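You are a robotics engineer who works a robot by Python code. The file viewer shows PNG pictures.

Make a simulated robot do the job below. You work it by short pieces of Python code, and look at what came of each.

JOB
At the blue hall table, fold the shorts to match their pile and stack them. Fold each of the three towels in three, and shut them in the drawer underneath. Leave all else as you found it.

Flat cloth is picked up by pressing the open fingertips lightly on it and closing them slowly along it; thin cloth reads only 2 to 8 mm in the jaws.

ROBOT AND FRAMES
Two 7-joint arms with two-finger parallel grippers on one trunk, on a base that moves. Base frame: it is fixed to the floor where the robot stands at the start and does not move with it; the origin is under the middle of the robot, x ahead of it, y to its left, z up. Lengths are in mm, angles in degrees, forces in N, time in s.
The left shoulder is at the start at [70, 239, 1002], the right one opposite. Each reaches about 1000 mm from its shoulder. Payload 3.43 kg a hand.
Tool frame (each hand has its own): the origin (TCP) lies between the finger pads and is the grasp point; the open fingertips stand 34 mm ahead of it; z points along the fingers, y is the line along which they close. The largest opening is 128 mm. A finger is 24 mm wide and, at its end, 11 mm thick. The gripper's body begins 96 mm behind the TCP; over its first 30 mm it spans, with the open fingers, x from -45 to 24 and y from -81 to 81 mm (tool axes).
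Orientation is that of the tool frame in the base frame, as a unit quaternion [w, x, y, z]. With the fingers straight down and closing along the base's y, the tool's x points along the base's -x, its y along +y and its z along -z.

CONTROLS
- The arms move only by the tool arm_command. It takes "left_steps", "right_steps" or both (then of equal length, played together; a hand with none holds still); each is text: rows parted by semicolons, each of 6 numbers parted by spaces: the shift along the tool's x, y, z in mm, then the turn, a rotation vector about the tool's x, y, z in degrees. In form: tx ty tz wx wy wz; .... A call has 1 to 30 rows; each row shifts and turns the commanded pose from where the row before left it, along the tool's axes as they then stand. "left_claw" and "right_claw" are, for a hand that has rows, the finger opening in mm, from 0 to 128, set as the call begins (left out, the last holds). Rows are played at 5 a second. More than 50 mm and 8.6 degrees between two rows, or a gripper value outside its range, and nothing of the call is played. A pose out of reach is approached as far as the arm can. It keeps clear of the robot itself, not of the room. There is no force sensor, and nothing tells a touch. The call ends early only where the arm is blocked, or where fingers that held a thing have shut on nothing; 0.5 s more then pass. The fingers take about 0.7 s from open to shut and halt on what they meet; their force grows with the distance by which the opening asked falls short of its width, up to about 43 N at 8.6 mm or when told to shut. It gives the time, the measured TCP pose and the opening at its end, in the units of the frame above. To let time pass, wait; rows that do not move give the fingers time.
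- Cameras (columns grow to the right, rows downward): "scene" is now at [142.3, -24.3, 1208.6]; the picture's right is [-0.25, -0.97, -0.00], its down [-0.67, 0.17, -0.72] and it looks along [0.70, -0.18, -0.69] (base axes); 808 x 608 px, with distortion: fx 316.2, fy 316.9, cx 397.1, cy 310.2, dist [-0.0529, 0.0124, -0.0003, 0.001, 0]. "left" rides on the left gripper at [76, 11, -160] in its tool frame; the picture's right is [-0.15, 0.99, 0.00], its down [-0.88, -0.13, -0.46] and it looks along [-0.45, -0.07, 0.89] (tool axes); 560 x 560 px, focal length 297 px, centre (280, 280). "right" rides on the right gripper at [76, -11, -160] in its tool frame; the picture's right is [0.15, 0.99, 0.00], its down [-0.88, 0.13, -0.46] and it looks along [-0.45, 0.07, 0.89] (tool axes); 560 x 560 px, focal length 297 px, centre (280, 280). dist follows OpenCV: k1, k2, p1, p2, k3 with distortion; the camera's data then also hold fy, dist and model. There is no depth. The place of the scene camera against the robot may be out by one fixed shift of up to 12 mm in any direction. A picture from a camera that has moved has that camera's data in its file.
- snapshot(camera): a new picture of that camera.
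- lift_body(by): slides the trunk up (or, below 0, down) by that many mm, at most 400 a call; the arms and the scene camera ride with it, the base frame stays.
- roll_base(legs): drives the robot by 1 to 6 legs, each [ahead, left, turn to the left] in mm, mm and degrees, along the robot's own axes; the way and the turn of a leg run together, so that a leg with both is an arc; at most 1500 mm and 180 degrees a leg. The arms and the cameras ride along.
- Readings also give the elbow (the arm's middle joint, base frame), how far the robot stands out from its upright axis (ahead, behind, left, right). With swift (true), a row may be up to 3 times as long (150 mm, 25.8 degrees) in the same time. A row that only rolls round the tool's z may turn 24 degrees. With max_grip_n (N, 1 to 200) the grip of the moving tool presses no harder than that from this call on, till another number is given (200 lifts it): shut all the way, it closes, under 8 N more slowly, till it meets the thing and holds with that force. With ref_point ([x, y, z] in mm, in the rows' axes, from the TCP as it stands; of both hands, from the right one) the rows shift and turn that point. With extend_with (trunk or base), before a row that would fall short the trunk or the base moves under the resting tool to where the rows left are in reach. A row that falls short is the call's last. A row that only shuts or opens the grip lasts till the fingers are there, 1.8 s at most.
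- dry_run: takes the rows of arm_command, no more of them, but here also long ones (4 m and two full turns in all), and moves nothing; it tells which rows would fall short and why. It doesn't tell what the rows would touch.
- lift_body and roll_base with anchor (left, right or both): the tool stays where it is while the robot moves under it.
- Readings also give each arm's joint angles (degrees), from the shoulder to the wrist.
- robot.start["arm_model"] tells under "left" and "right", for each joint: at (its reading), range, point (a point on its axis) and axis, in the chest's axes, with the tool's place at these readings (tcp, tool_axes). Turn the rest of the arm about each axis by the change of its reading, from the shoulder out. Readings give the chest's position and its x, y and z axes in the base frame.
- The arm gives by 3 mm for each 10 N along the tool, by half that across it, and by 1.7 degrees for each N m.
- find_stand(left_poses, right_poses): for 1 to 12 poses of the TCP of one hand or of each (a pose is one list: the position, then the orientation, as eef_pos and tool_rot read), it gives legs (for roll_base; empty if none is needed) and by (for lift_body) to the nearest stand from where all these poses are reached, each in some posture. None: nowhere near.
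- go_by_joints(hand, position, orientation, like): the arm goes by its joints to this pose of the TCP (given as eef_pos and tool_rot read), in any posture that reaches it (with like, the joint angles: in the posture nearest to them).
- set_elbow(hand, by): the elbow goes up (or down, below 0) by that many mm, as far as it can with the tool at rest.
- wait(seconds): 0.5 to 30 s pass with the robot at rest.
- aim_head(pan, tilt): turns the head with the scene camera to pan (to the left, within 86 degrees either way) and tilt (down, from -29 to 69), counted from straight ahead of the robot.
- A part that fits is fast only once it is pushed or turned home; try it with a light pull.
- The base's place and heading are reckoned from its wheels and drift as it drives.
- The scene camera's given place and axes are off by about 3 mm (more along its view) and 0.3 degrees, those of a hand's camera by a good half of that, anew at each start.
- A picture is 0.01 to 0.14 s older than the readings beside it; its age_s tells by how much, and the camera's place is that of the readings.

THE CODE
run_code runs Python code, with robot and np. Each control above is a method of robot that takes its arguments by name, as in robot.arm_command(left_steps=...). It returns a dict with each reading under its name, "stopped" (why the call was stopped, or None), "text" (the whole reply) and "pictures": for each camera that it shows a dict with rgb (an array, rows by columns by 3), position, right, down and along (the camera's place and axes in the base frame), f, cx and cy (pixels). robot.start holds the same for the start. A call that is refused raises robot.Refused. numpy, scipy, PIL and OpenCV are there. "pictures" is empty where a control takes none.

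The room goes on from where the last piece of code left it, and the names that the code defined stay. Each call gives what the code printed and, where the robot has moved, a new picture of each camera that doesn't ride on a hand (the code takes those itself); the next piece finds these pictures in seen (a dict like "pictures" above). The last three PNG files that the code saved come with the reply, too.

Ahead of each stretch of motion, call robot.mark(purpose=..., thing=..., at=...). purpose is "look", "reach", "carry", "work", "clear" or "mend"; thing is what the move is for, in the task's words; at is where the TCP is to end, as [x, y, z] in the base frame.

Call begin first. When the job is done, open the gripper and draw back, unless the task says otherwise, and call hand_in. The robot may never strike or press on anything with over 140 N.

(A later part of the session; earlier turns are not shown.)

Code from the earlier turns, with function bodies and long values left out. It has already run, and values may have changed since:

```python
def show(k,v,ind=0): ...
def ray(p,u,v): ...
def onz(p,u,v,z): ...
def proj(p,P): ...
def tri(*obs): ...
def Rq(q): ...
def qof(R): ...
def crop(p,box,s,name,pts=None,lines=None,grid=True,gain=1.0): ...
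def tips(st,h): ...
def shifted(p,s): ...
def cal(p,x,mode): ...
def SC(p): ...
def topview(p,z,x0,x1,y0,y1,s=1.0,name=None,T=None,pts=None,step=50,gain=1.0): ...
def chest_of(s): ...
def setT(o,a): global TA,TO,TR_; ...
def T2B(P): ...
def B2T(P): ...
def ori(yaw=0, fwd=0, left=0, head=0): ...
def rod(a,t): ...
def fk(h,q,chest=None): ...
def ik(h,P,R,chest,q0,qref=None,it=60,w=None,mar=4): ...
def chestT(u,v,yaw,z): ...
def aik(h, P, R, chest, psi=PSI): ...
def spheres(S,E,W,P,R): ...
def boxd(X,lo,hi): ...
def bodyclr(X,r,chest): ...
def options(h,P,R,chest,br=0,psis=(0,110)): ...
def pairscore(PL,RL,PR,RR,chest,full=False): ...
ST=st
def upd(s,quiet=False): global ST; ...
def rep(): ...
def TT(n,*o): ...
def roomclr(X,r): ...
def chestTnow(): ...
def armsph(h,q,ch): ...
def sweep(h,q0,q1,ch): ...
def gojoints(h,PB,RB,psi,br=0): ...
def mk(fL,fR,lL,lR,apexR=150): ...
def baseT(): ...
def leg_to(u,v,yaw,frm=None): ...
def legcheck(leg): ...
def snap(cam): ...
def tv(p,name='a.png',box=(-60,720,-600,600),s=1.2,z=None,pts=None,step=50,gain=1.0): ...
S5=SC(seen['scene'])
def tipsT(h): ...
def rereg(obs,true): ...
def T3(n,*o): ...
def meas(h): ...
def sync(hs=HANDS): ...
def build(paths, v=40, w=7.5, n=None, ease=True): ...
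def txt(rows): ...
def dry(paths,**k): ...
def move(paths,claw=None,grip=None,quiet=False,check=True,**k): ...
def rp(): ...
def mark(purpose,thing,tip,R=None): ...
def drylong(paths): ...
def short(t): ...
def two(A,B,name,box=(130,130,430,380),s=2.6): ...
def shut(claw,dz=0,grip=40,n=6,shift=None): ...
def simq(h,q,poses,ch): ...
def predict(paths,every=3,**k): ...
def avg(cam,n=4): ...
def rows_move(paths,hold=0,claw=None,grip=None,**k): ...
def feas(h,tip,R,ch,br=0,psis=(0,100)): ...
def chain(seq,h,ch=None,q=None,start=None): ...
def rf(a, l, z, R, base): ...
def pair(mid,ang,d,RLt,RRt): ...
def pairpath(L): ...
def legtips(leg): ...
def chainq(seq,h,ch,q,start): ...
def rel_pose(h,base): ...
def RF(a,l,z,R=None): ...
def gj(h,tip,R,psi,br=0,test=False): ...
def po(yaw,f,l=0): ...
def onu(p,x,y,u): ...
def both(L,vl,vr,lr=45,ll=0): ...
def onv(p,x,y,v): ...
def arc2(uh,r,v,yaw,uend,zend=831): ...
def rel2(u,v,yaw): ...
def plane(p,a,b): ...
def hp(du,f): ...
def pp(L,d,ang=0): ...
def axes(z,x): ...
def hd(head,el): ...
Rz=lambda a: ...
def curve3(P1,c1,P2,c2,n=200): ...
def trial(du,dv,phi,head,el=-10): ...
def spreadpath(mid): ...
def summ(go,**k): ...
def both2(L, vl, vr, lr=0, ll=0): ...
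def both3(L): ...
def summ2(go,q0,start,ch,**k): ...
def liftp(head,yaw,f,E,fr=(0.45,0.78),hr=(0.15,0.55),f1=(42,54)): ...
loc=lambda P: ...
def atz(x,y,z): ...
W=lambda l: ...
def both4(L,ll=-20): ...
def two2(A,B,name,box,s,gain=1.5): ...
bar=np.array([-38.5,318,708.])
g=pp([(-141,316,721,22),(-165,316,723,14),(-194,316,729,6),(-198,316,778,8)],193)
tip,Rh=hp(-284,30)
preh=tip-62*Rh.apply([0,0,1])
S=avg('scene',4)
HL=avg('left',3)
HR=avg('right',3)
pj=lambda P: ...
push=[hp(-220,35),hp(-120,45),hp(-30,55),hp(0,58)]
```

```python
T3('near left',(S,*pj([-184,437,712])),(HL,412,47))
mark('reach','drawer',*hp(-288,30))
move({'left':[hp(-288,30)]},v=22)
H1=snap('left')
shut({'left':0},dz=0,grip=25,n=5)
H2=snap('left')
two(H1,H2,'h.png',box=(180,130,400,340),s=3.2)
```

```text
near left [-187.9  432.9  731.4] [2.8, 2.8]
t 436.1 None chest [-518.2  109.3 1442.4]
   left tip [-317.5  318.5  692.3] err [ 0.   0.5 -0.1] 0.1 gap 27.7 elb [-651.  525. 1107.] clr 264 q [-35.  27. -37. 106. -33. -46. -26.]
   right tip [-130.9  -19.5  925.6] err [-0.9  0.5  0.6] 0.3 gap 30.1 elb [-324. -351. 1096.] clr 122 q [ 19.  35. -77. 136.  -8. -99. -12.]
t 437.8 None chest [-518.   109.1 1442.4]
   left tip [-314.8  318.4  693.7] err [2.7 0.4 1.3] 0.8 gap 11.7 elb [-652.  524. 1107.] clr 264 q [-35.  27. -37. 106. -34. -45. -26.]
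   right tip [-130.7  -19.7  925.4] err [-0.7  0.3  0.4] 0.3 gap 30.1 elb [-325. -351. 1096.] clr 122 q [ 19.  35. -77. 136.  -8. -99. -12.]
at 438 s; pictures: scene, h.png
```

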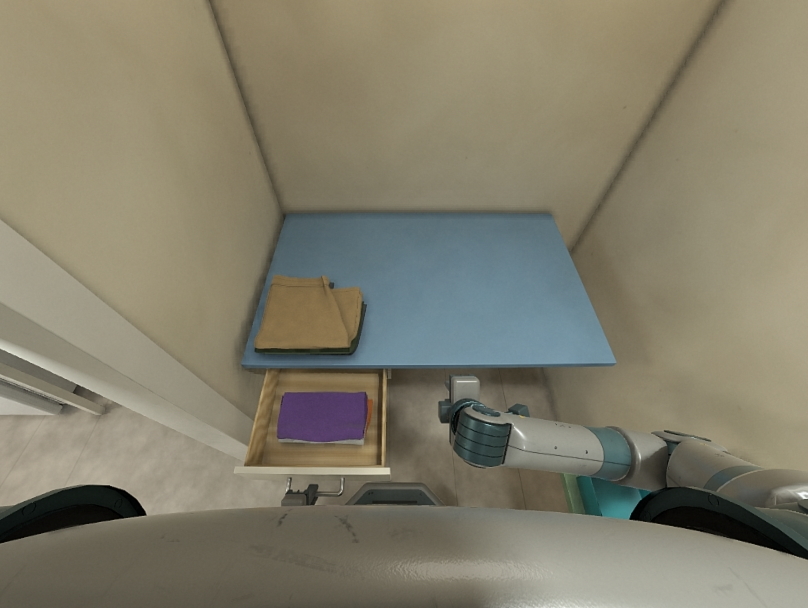

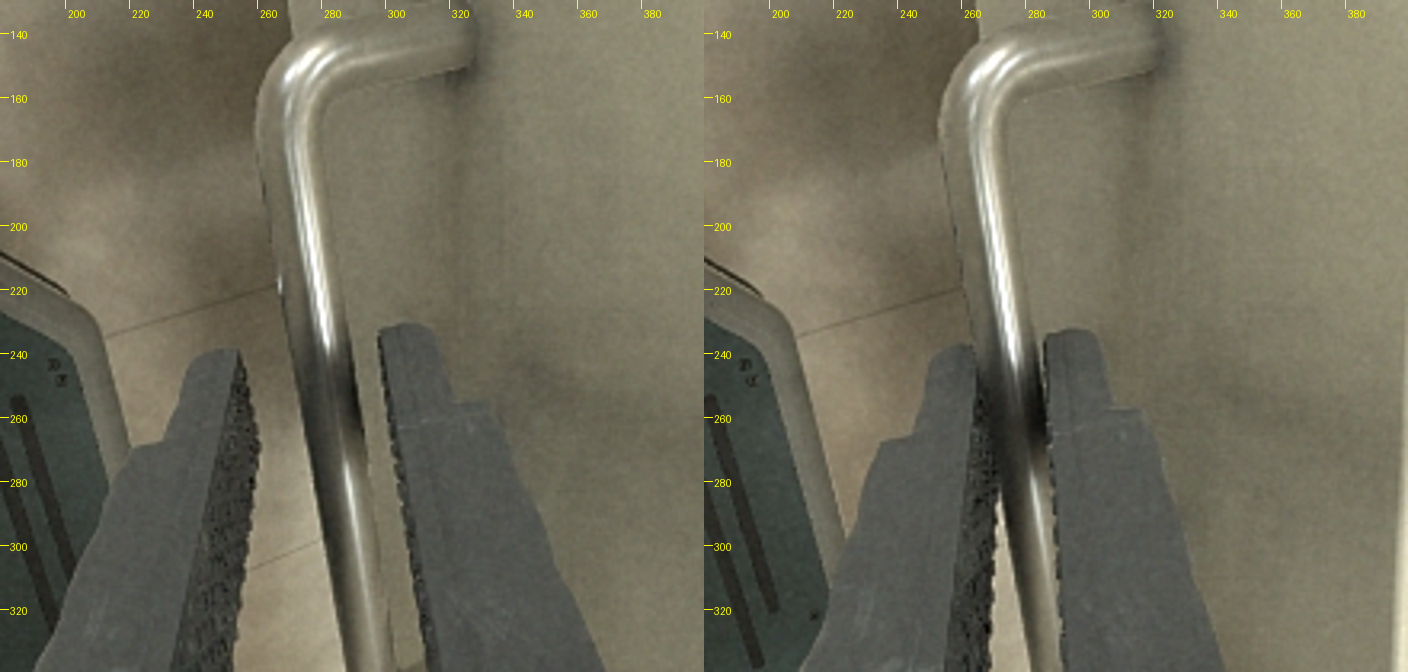

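```python
mark('work','drawer',*hp(0,55))
move({'left':[hp(-220,35),hp(-120,45),hp(-30,54),hp(0,55)]},v=22)
HL=avg('left',2);S=avg('scene',3)
crop(HL,(150,0,560,380),2.5,'hl.png',gain=1.2)
crop(S,(230,340,410,440),6,'s.png',gain=1.3)
```

```text
t 441.3 None chest [-517.8  109.4 1442.4]
   left tip [-25.8 319.9 696.9] err [-2.   1.9 -0.7] 0.6 gap 11.7 elb [-509.  444. 1028.] clr 142 q [-12.  15. -27.  82. -51. -25. -17.]
   right tip [-130.6  -19.3  925.5] err [-0.6  0.7  0.5] 0.3 gap 30.1 elb [-324. -351. 1096.] clr 122 q [ 19.  35. -77. 136.  -8. -99. -12.]
at 441 s; pictures: scene, hl.png, s.png
```

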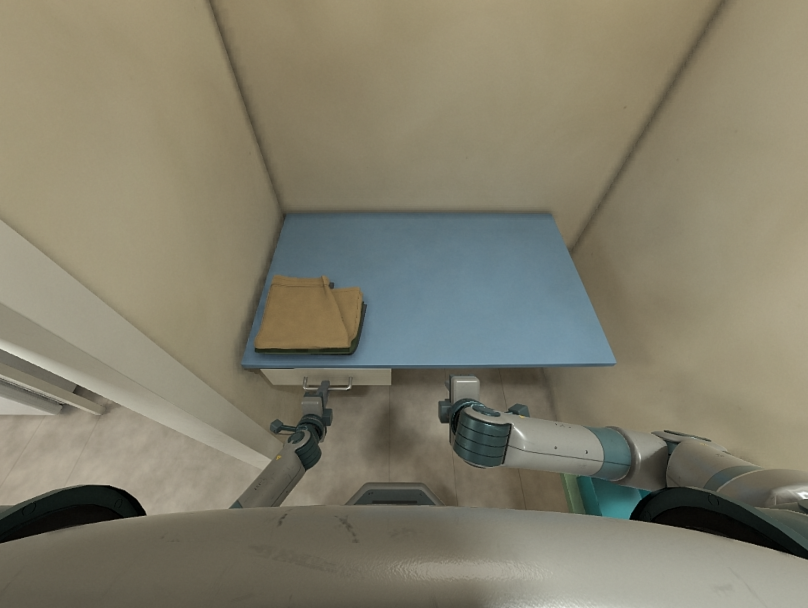

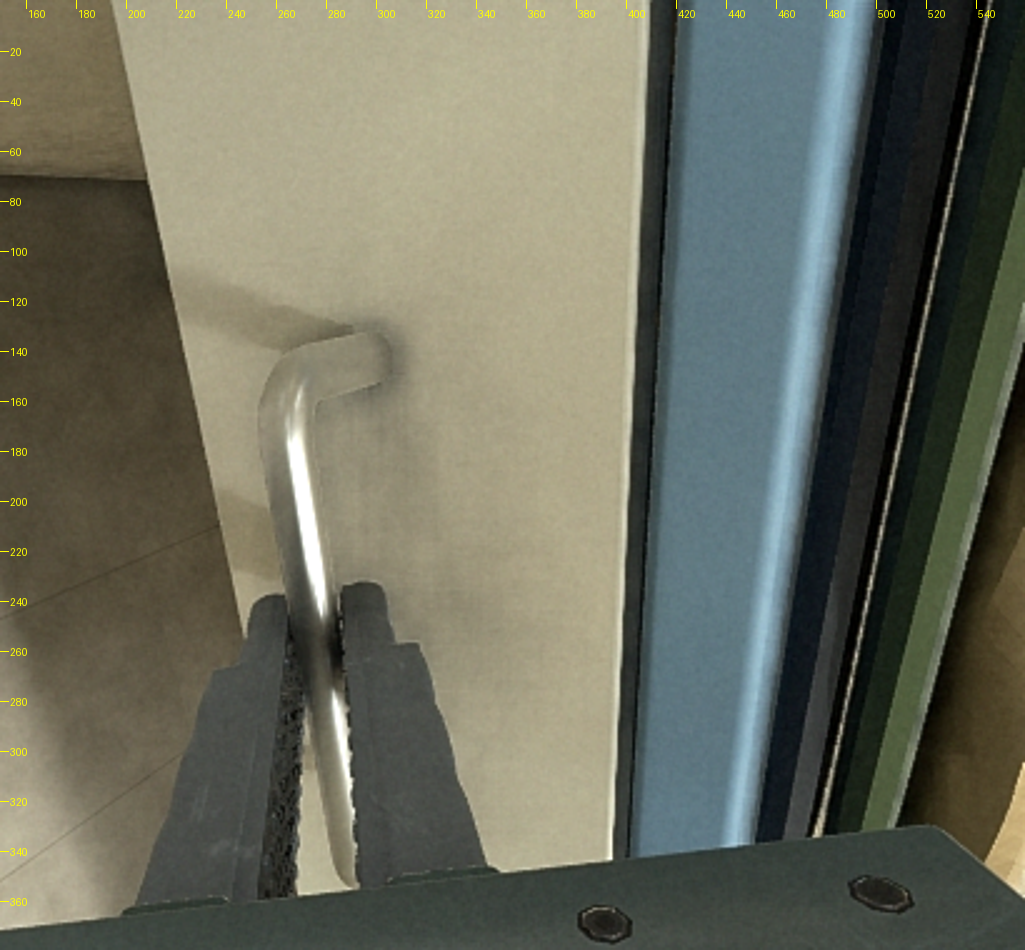

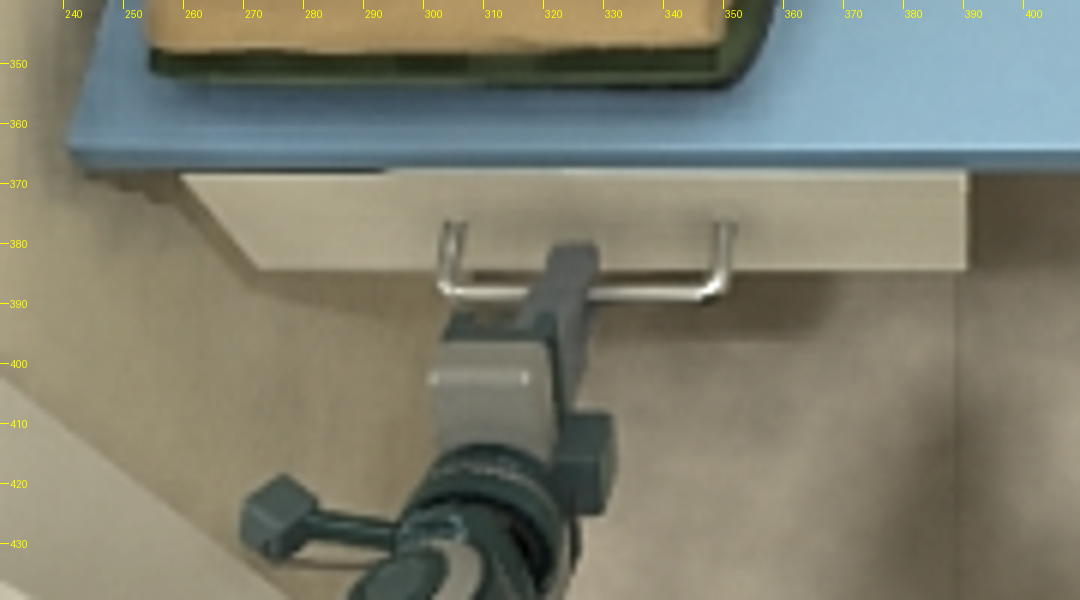

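```python
u0=meas('left')[0][0]
move({'left':[hp(7,55)]},v=3.5,ease=False)
print('moved',meas('left')[0][0]-u0)
S2_=avg('scene',3)
two(S,S2_,'s.png',box=(280,355,400,400),s=7)
```

```text
t 442.2 None chest [-519.4  109.3 1442.4]
   left tip [-22.5 319.9 696.9] err [-5.7  1.9 -0.7] 0.6 gap 11.7 elb [-505.  443. 1027.] clr 142 q [-12.  15. -27.  82. -51. -25. -17.]
   right tip [-131.6  -19.4  925.8] err [-1.6  0.6  0.8] 0.3 gap 30.1 elb [-324. -351. 1096.] clr 123 q [ 19.  35. -77. 136.  -8. -99. -12.]
moved 3.313518053515139
at 442 s; pictures: scene, s.png
```

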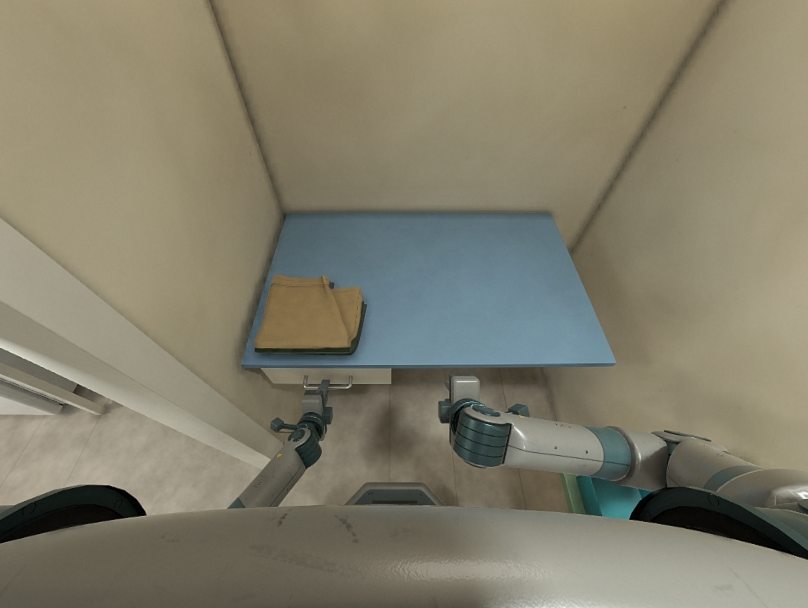

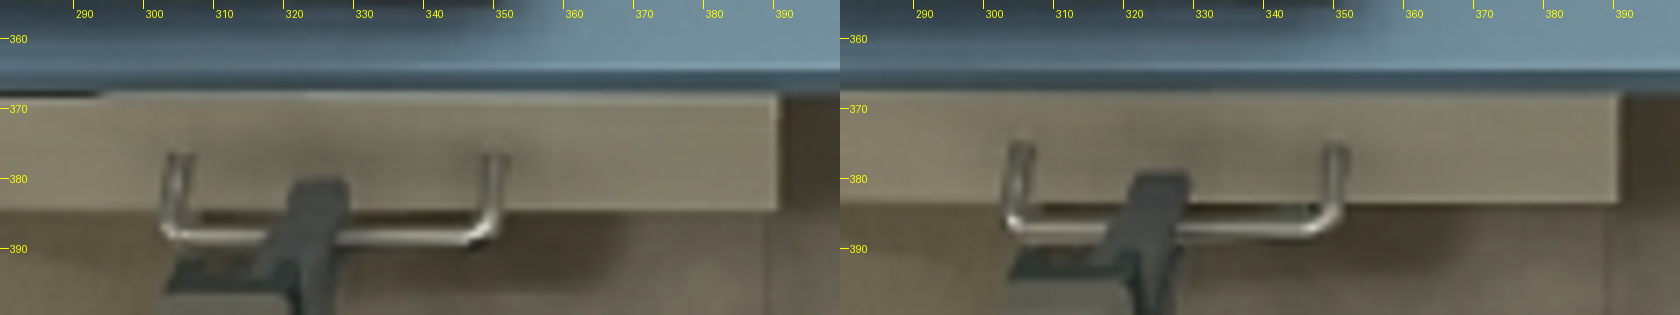

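```python
S=avg('scene',8)
crop(S,(245,262,380,362),9,'s.png',gain=1.4)
tv(S5,'old.png',box=(-20,360,150,560),s=2.4,z=835,step=20,gain=1.4)
tv(S,'new.png',box=(-20,360,150,560),s=2.4,z=855,step=20,gain=1.4)
```

```text
at 442 s; pictures: s.png, old.png, new.png
```

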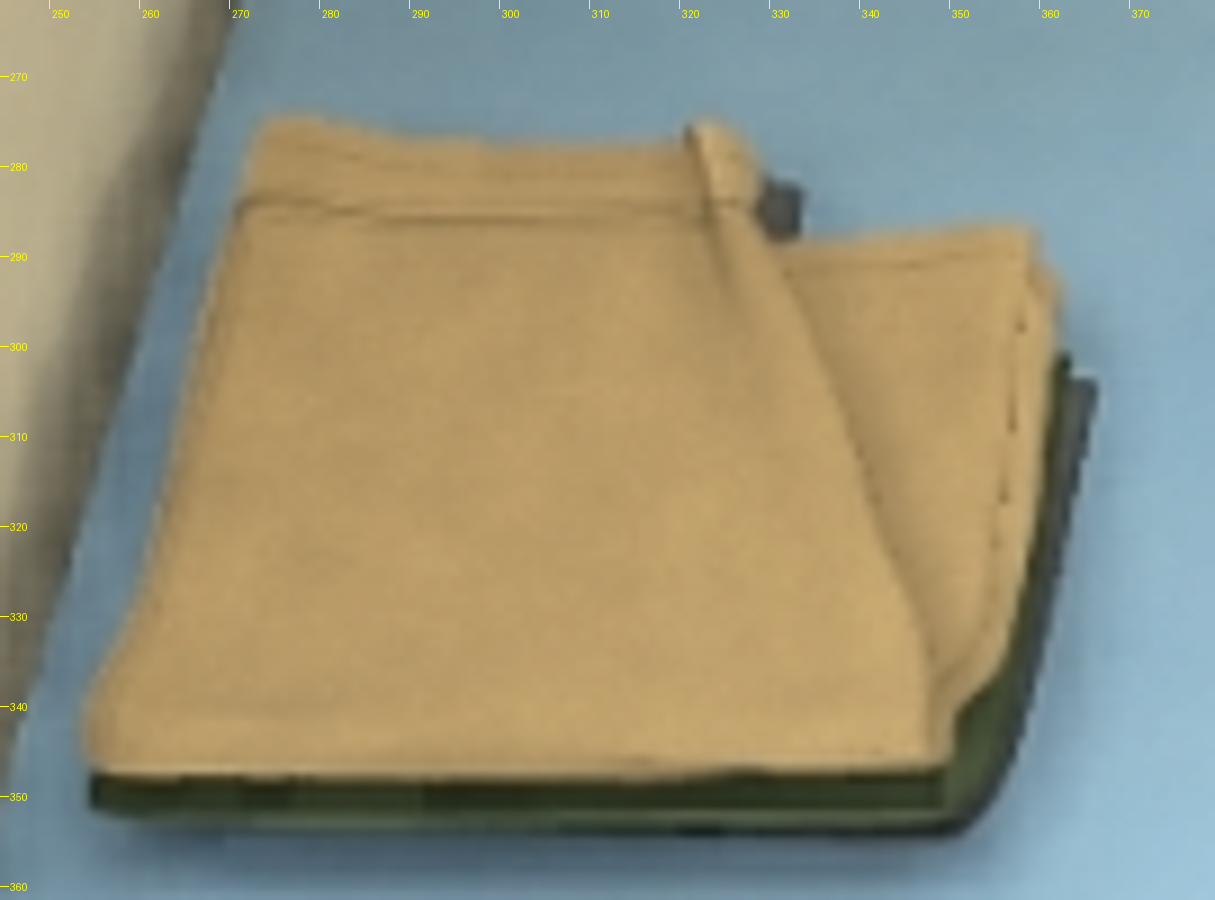

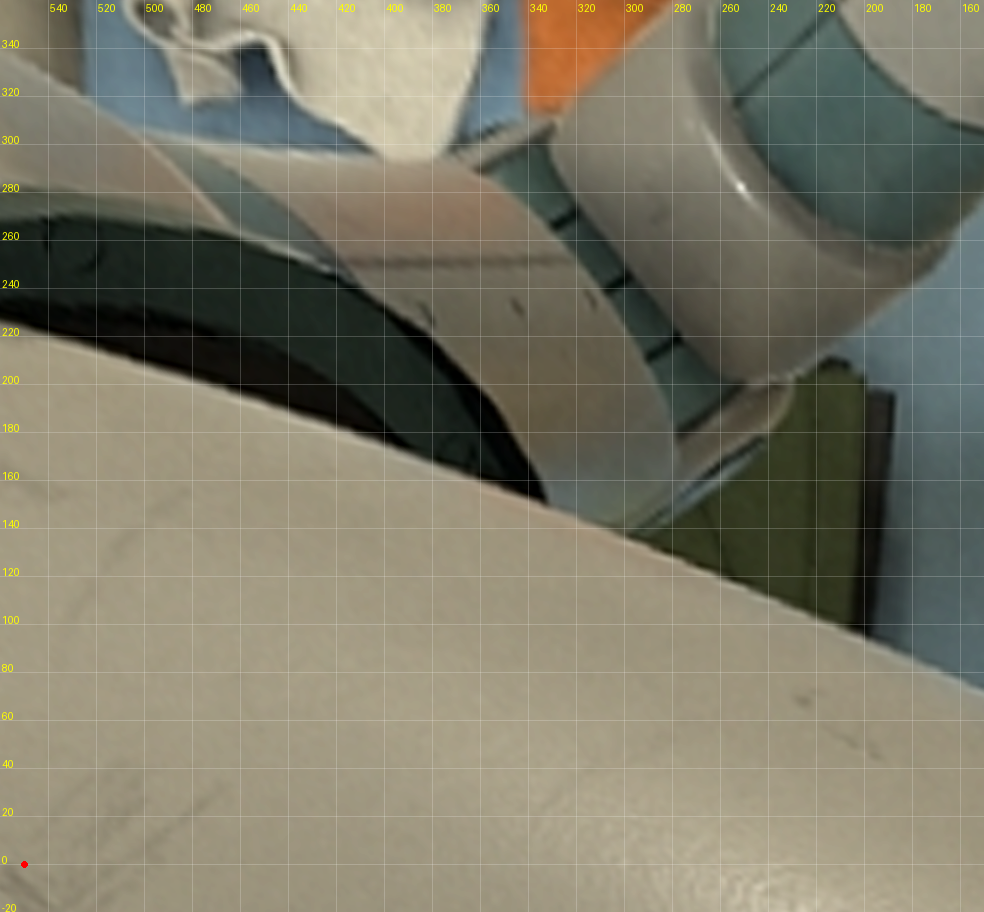

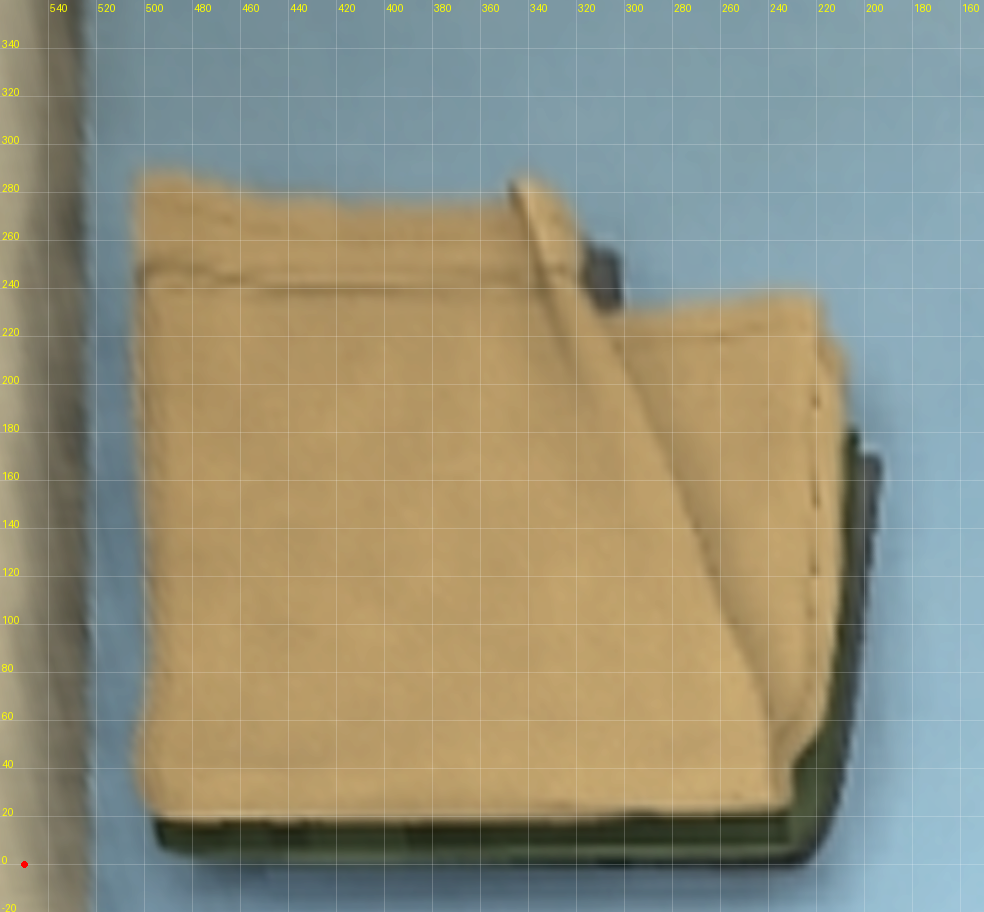

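```python
t0,R55=hp(0,55)
go={'left':[(t0+[0,0,0],R55),(t0-62*R55.apply([0,0,1]),R55),([-92,328,800],po(-90,52)),([-45,350,890],po(-90,46)),([120,372,912],po(-90,40)),([235,385,900],po(-90,35))]}
summ(go)
mark('clear','drawer',*go['left'][1])
rows_move({'left':go['left'][:2]},hold=1,claw={'left':30},v=25)
mark('reach','shorts',*go['left'][-1])
move({'left':go['left'][2:]},claw={'left':0})
HL=avg('left',5);S=avg('scene',4)
crop(HL,(200,170,440,370),4.5,'hl.png',gain=1.1)
crop(S,(230,340,410,420),6,'s.png',gain=1.3)
```

```text
left 15 q [ 30.  26. -35.  82.  20. -64. -60.] elb [-230.  520. 1117.] clr -5 47 mar [ 45.  37. 112.  20. 111.  47. 112.] dq 9.0 e 0
t 444.7 None chest [-517.5  109.1 1442.5]
   left tip [-75.8 317.4 732.9] err [-1.3 -0.6 -0.3] 0.3 gap 29.8 elb [-559.  465. 1044.] clr 155 q [-19.  18. -28.  94. -51. -30. -18.]
   right tip [-130.7  -19.7  925.5] err [-0.7  0.3  0.5] 0.3 gap 30.1 elb [-325. -351. 1096.] clr 122 q [ 19.  35. -77. 136.  -8. -99. -12.]
t: 447.8
left_eef_pos: [842.8, -120.3, 928.3]
left_tool_rot: [0.226, 0.704, 0.64, 0.208]
left_finger_gap: 0.0
left_joint angles: [26.1, 28.7, -35.1, 90.0, 18.3, -66.0, -56.4]
left_elbow: [419.0, 74.0, 1109.0]
right_eef_pos: [471.3, -490.3, 953.9]
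right_tool_rot: [0.197, -0.644, 0.707, -0.216]
right_finger_gap: 30.1
right_joint angles: [18.7, 35.2, -77.4, 136.6, -8.0, -99.1, -11.9]
right_elbow: [266.0, -804.0, 1096.0]
left joints allow a turn about the tool's z of: [200.0, -150.0]
trunk travel left (down, up): [-923.0, 17.0]
robot x, y, heading: [115.9, -325.5, -5.3]
stands out: [730.0, 300.0, 520.0, 540.0]
chest position: [118.3, -326.9, 1442.6]
chest axes: [[0.9954, -0.096, -0.0015], [0.096, 0.9954, -0.0002], [0.0015, 0.0, 1.0]]
head pan, tilt: [0.1, 55.0]
stopped in row 13 (left hand): the arm was blocked; the commanded pose is now the measured one
at 448 s; pictures: scene, hl.png, s.png
```

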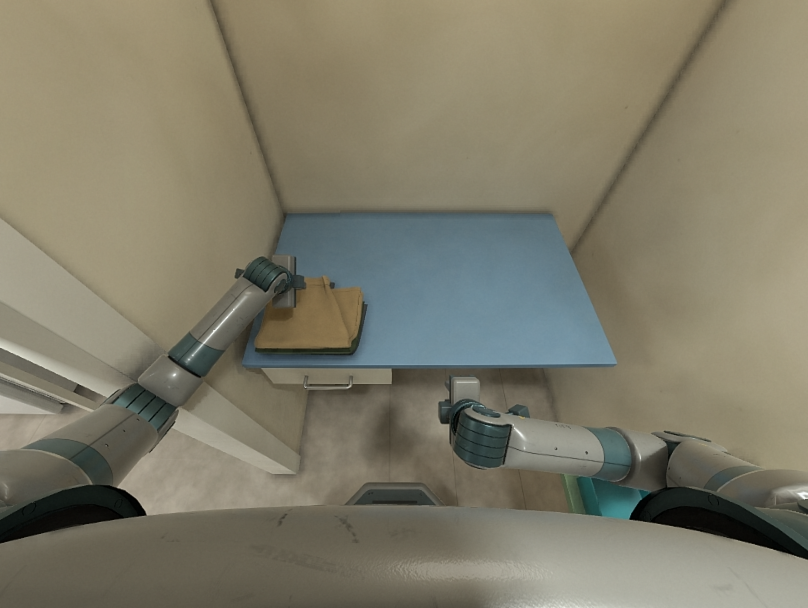

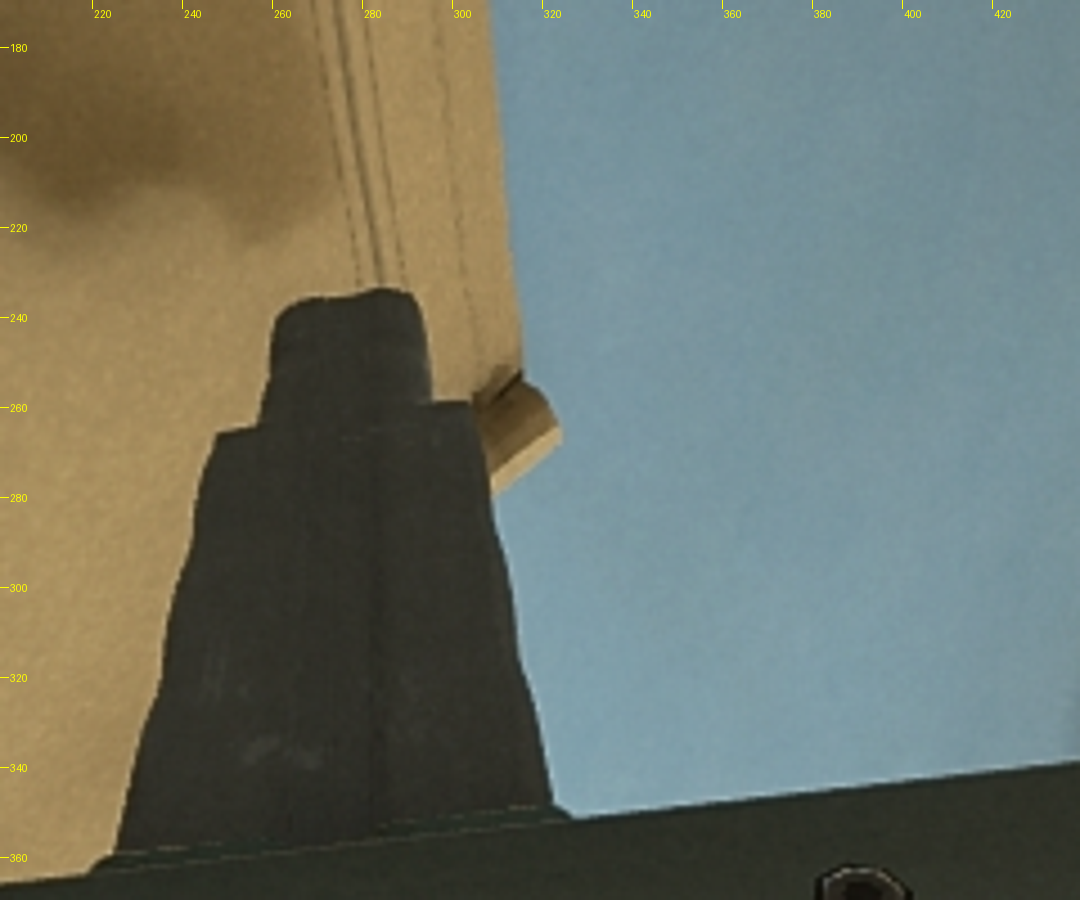

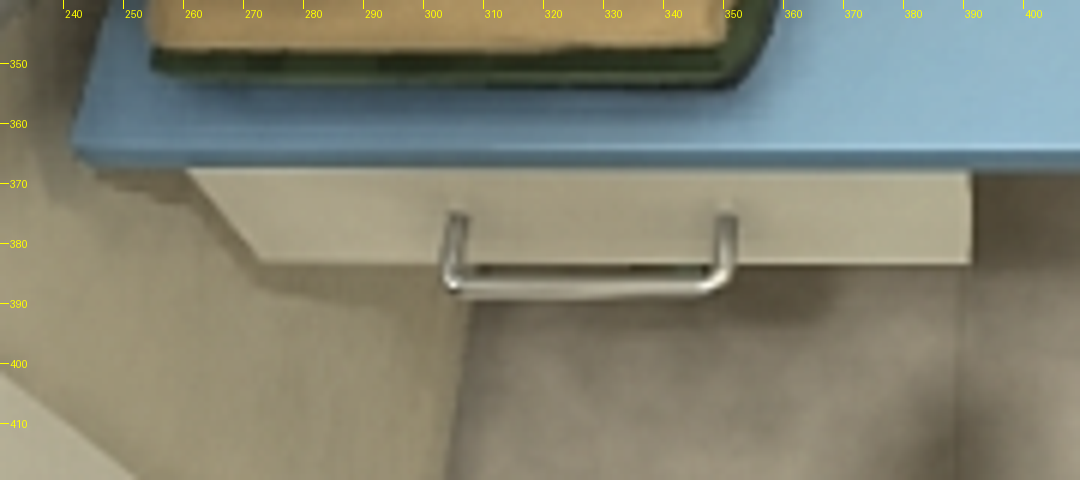

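```python
sync();rp();ch=chestTnow();tpn,Rn_=meas('left')
def elbowtab(tip,R):
    a=aik('left',np.array(tip,float)-R.apply([0,0,34]),R,ch,np.radians(np.arange(-20,50,10.)))
    for i in range(len(a['psi'])):
        X,r=spheres(a['S'],a['E'][i],a['W'],a['P'],R)
        print('  psi',round(a['psi'][i]),'elb',a['E'][i].round(),'q',a['Q'][0,i].round(),'clr',round(roomclr(X,r)),round(bodyclr(X,r,ch)))
elbowtab(tpn,Rn_)
crop(S,(100,330,330,500),5,'s.png',gain=1.2)
pj=lambda P:proj(S,T2B(np.array([P],float)))[0]
crop(S,(305,265,345,305),20,'c.png',gain=1.4)
```

```text
t 447.8 stopped in row 13 (left hand): the arm was blocked; the commanded pose is now the measured one chest [-517.6  109.5 1442.6]
   left tip [203.1 386.2 900.7] err [0. 0. 0.] 0.0 gap 0.0 elb [-258.  538. 1109.] clr 8 q [ 26.  29. -35.  90.  18. -66. -56.]
   right tip [-131.3  -18.5  925.7] err [0. 0. 0.] 0.0 gap 30.1 elb [-324. -351. 1096.] clr 122 q [ 19.  35. -77. 137.  -8. -99. -12.]
  psi -20 elb [-272.  285. 1058.] q [  21.  -10.   19.   89.   -5.  -72. -109.] clr 77 15
  psi -10 elb [-280.  325. 1049.] q [  19.   -4.   11.   89.   -1.  -72. -101.] clr 77 34
  psi 0 elb [-285.  367. 1047.] q [ 18.   2.   3.  89.   3. -72. -93.] clr 77 59
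  psi 10 elb [-285.  408. 1051.] q [ 19.   8.  -5.  89.   6. -71. -85.] clr 77 88
  psi 20 elb [-281.  449. 1061.] q [ 20.  14. -13.  89.  10. -70. -77.] clr 77 118
  psi 30 elb [-274.  487. 1076.] q [ 21.  20. -21.  89.  14. -69. -69.] clr 49 147
  psi 40 elb [-263.  522. 1097.] q [ 24.  26. -30.  89.  17. -67. -60.] clr 20 174
at 448 s; pictures: s.png, c.png
```

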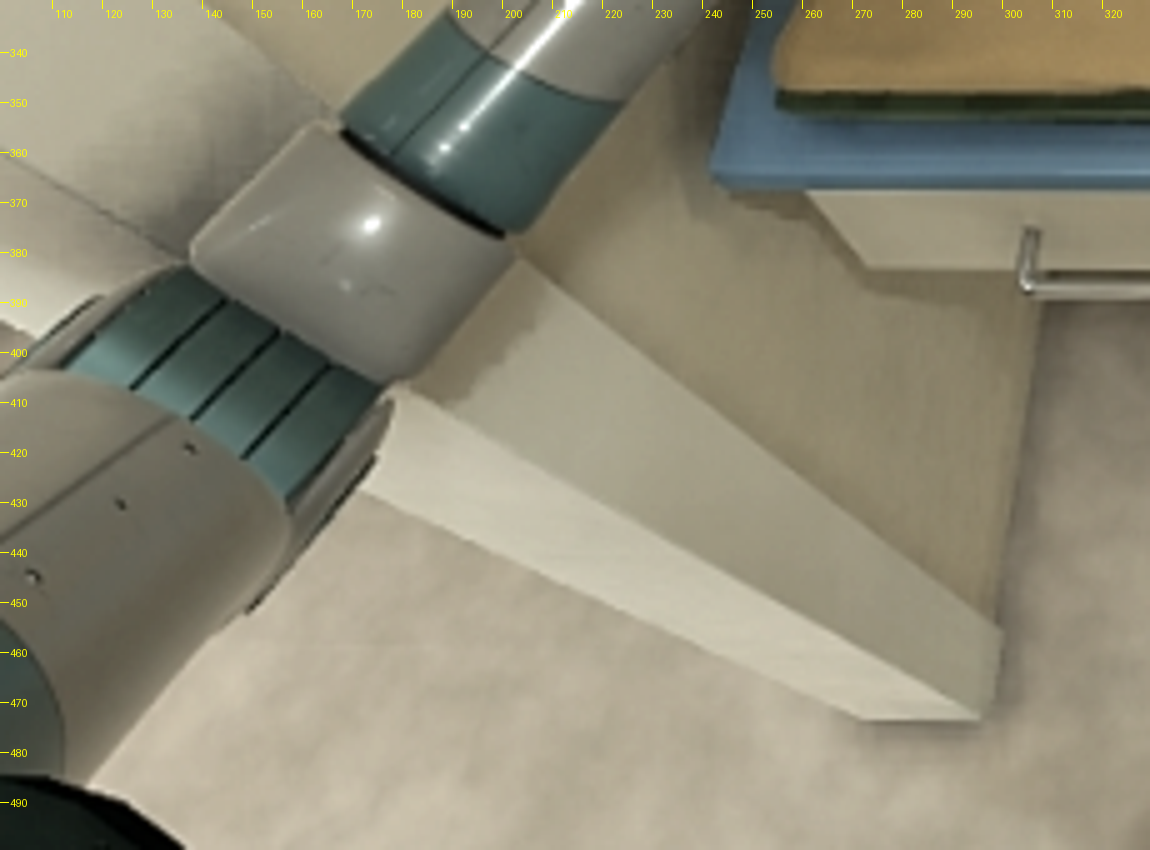

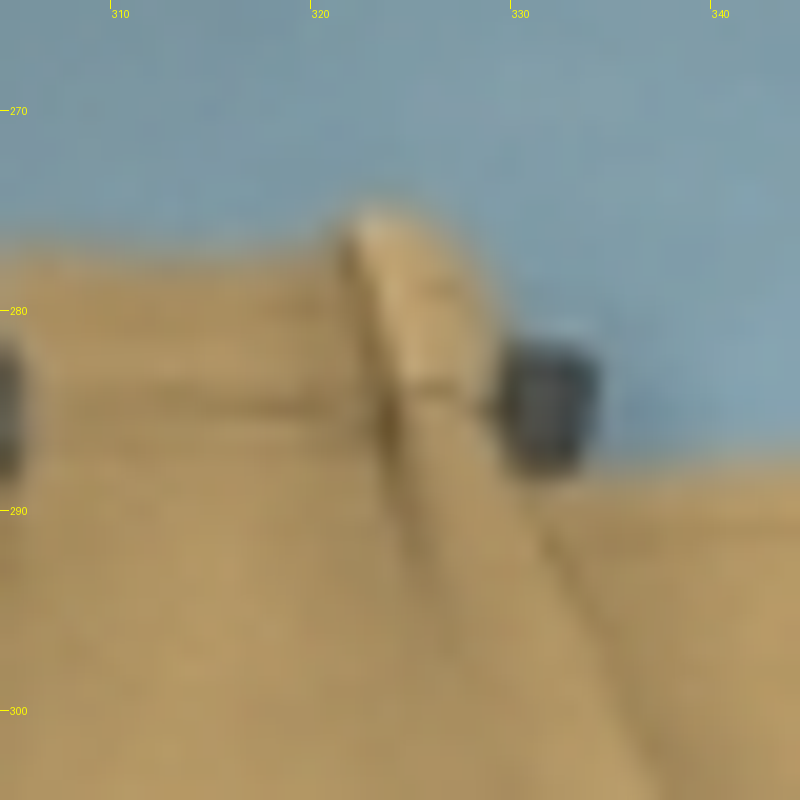

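```python
crest=T3('crest',(HL,324,266),(S,323.5,275.5));base=T3('base',(HL,315.5,252),(S,320,277))
T3('seam',(HL,280.5,215),(S,*pj([240,385,855])))
mark('mend','shorts',tpn,Rn_)
s=robot.set_elbow(hand='left',by=-52);upd(s,True);print(s['stopped']);sync();rp()
```

```text
crest [274.7 337.7 864.1] [0.6, 0.6]
base [274.4 350.7 855.6] [1.7, 1.7]
seam [251.9 391.3 837.9] [1.8, 1.8]
None
t 449.0 None chest [-515.6  108.5 1442.1]
   left tip [203.5 385.5 900.6] err [0. 0. 0.] 0.0 gap 0.0 elb [-283.  448. 1059.] clr 76 q [ 19.  14. -12.  90.  10. -71. -77.]
   right tip [-130.4  -19.1  925.3] err [0. 0. 0.] 0.0 gap 30.1 elb [-324. -351. 1096.] clr 121 q [ 19.  35. -77. 137.  -8. -99. -12.]
at 449 s; pictures: scene
```

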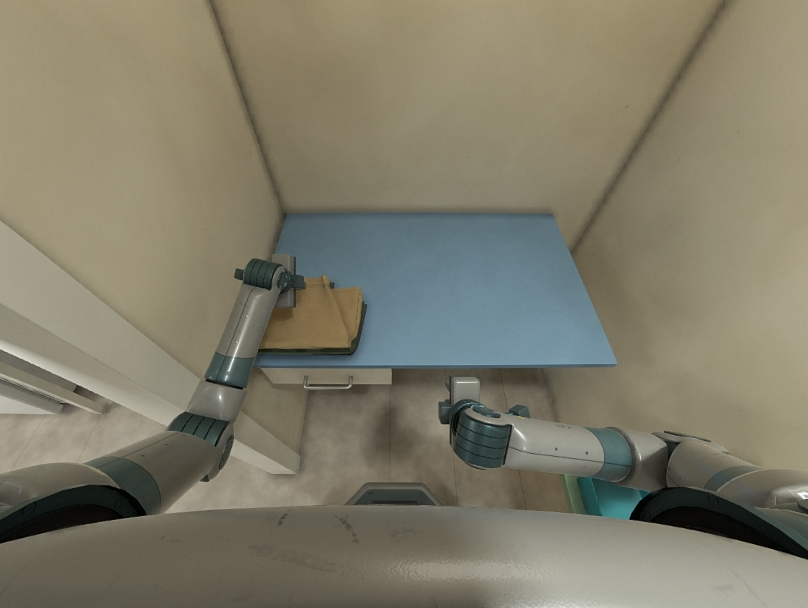

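```python
go={'left':[([255,378,872],po(-90,36)),([271,368,853],po(-90,36)),([274,330,852],po(-90,36)),([277,292,852],po(-90,36)),([262,275,885],po(-90,36)),([215,290,915],po(-90,37))]}
o=build(go,v=16);Q=simq('left',ST['left_joint angles'],o['left'][1],chestTnow());cl=min(roomclr(*armsph('left',q,chestTnow())) for q,e in Q);print('min clearance',cl)
summ(go,v=16)
if cl>50:
    mark('work','shorts',[277,292,852],po(-90,36))
    move(go,v=16)
    S=avg('scene',5);HL=avg('left',4)
    crop(S,(245,255,380,362),8,'s.png',gain=1.4)
    crop(HL,(140,60,460,330),3.4,'hl.png',gain=1.1)
```

```text
min clearance 76.27920296123057
   left 18 q [ 21.   6. -17.  89.   1. -73. -73.] elb [-265.  381. 1056.] clr 76 75 mar [ 86.  26. 130.  55. 154.  42.  93.] dq 4.0 e 0
t 453.9 None chest [-515.7  108.5 1442.9]
   left tip [216.  289.3 915.7] err [ 1.  -0.7  0.7] 0.4 gap 0.0 elb [-267.  380. 1056.] clr 131 q [ 21.   5. -16.  90.   0. -73. -73.]
   right tip [-130.6  -19.1  925.4] err [-0.2 -0.   0.1] 0.0 gap 30.1 elb [-325. -351. 1096.] clr 122 q [ 19.  35. -77. 137.  -8. -99. -12.]
at 454 s; pictures: scene, s.png, hl.png
```

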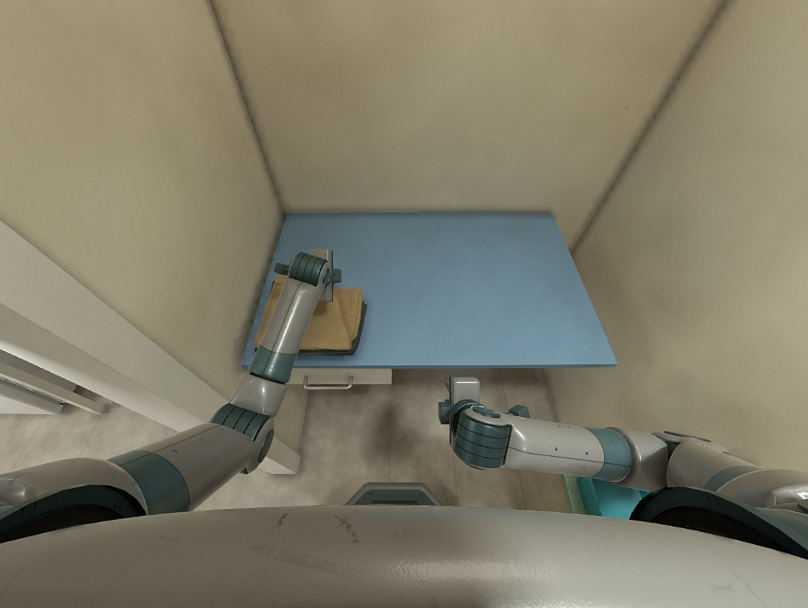

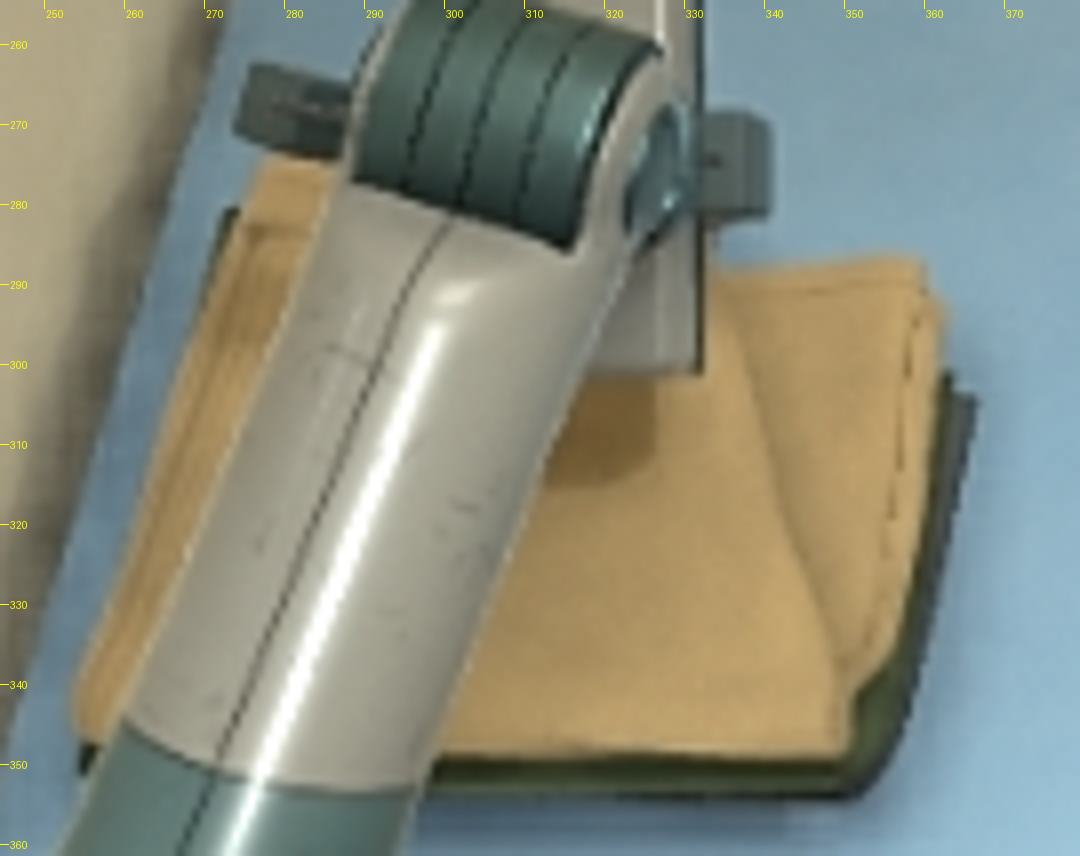

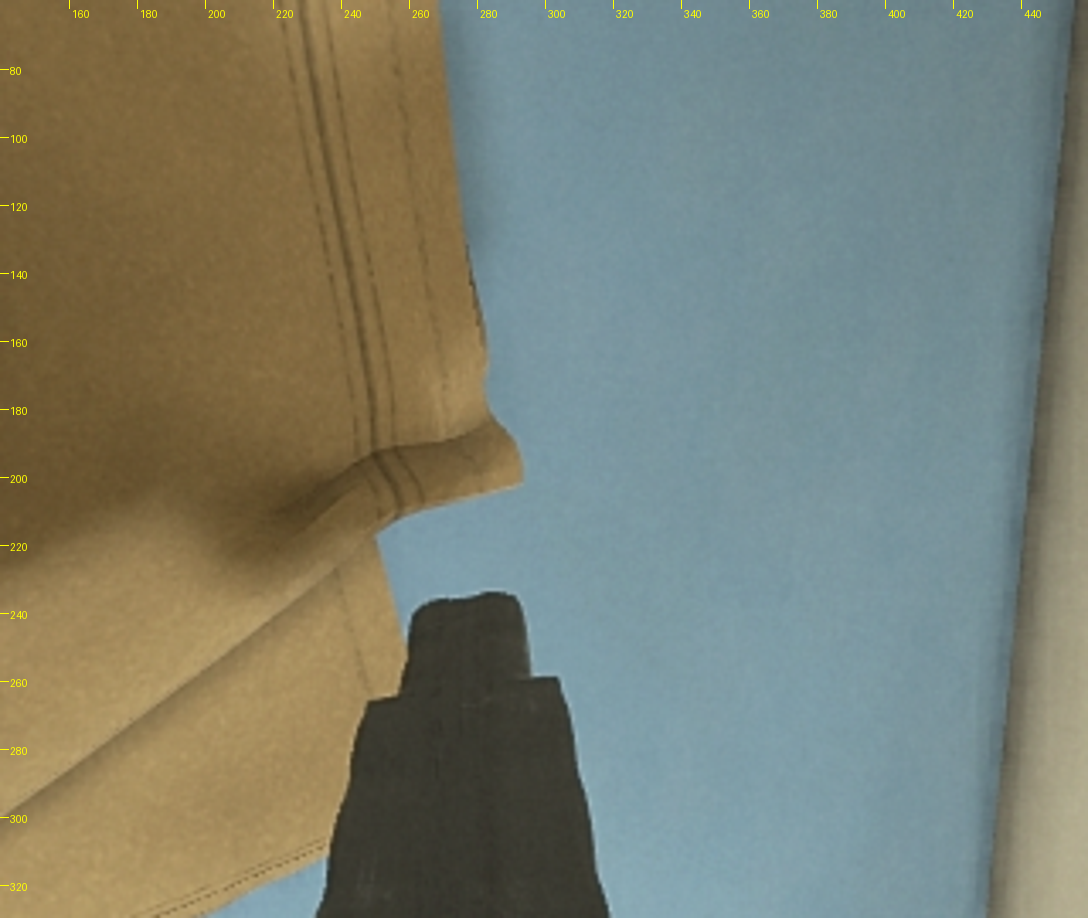

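```python
go={'left':[([60,270,940],po(-90,36)),([-130,240,930],po(-90,34))]}
o=build(go);Q=simq('left',ST['left_joint angles'],o['left'][1],chestTnow());cl=min(roomclr(*armsph('left',q,chestTnow())) for q,e in Q);print('min clearance',cl)
summ(go)
if cl>50:
    mark('clear','shorts',*go['left'][-1])
    move(go,claw={'left':40})
    S=avg('scene',6);HL=avg('left',4);HR=avg('right',4)
    crop(S,(235,255,405,400),7,'s.png',gain=1.4)
    tv(S,'new.png',box=(-20,360,150,560),s=2.4,z=850,step=20,gain=1.4)
    two2(HL,HR,'h.png',(0,0,560,380),1.5,1.1)
```

```text
min clearance 135.86841772965985
   left 10 q [-19.   7. -28. 137. -18. -86. -66.] elb [-560.  385. 1030.] clr 136 -12 mar [ 47.  29. 119.   7. 146.  26.  99.] dq 8.0 e 0
t 456.4 None chest [-517.4  108.4 1442.4]
   left tip [-128.7  238.   929.8] err [ 1.3 -2.  -0.2] 0.2 gap 40.0 elb [-559.  387. 1029.] clr 231 q [-19.   7. -29. 137. -19. -86. -66.]
   right tip [-130.   -19.2  925.2] err [ 0.4 -0.1 -0.1] 0.0 gap 30.1 elb [-324. -351. 1096.] clr 122 q [ 19.  35. -77. 136.  -8. -99. -12.]
at 456 s; pictures: scene, s.png, new.png, h.png
```

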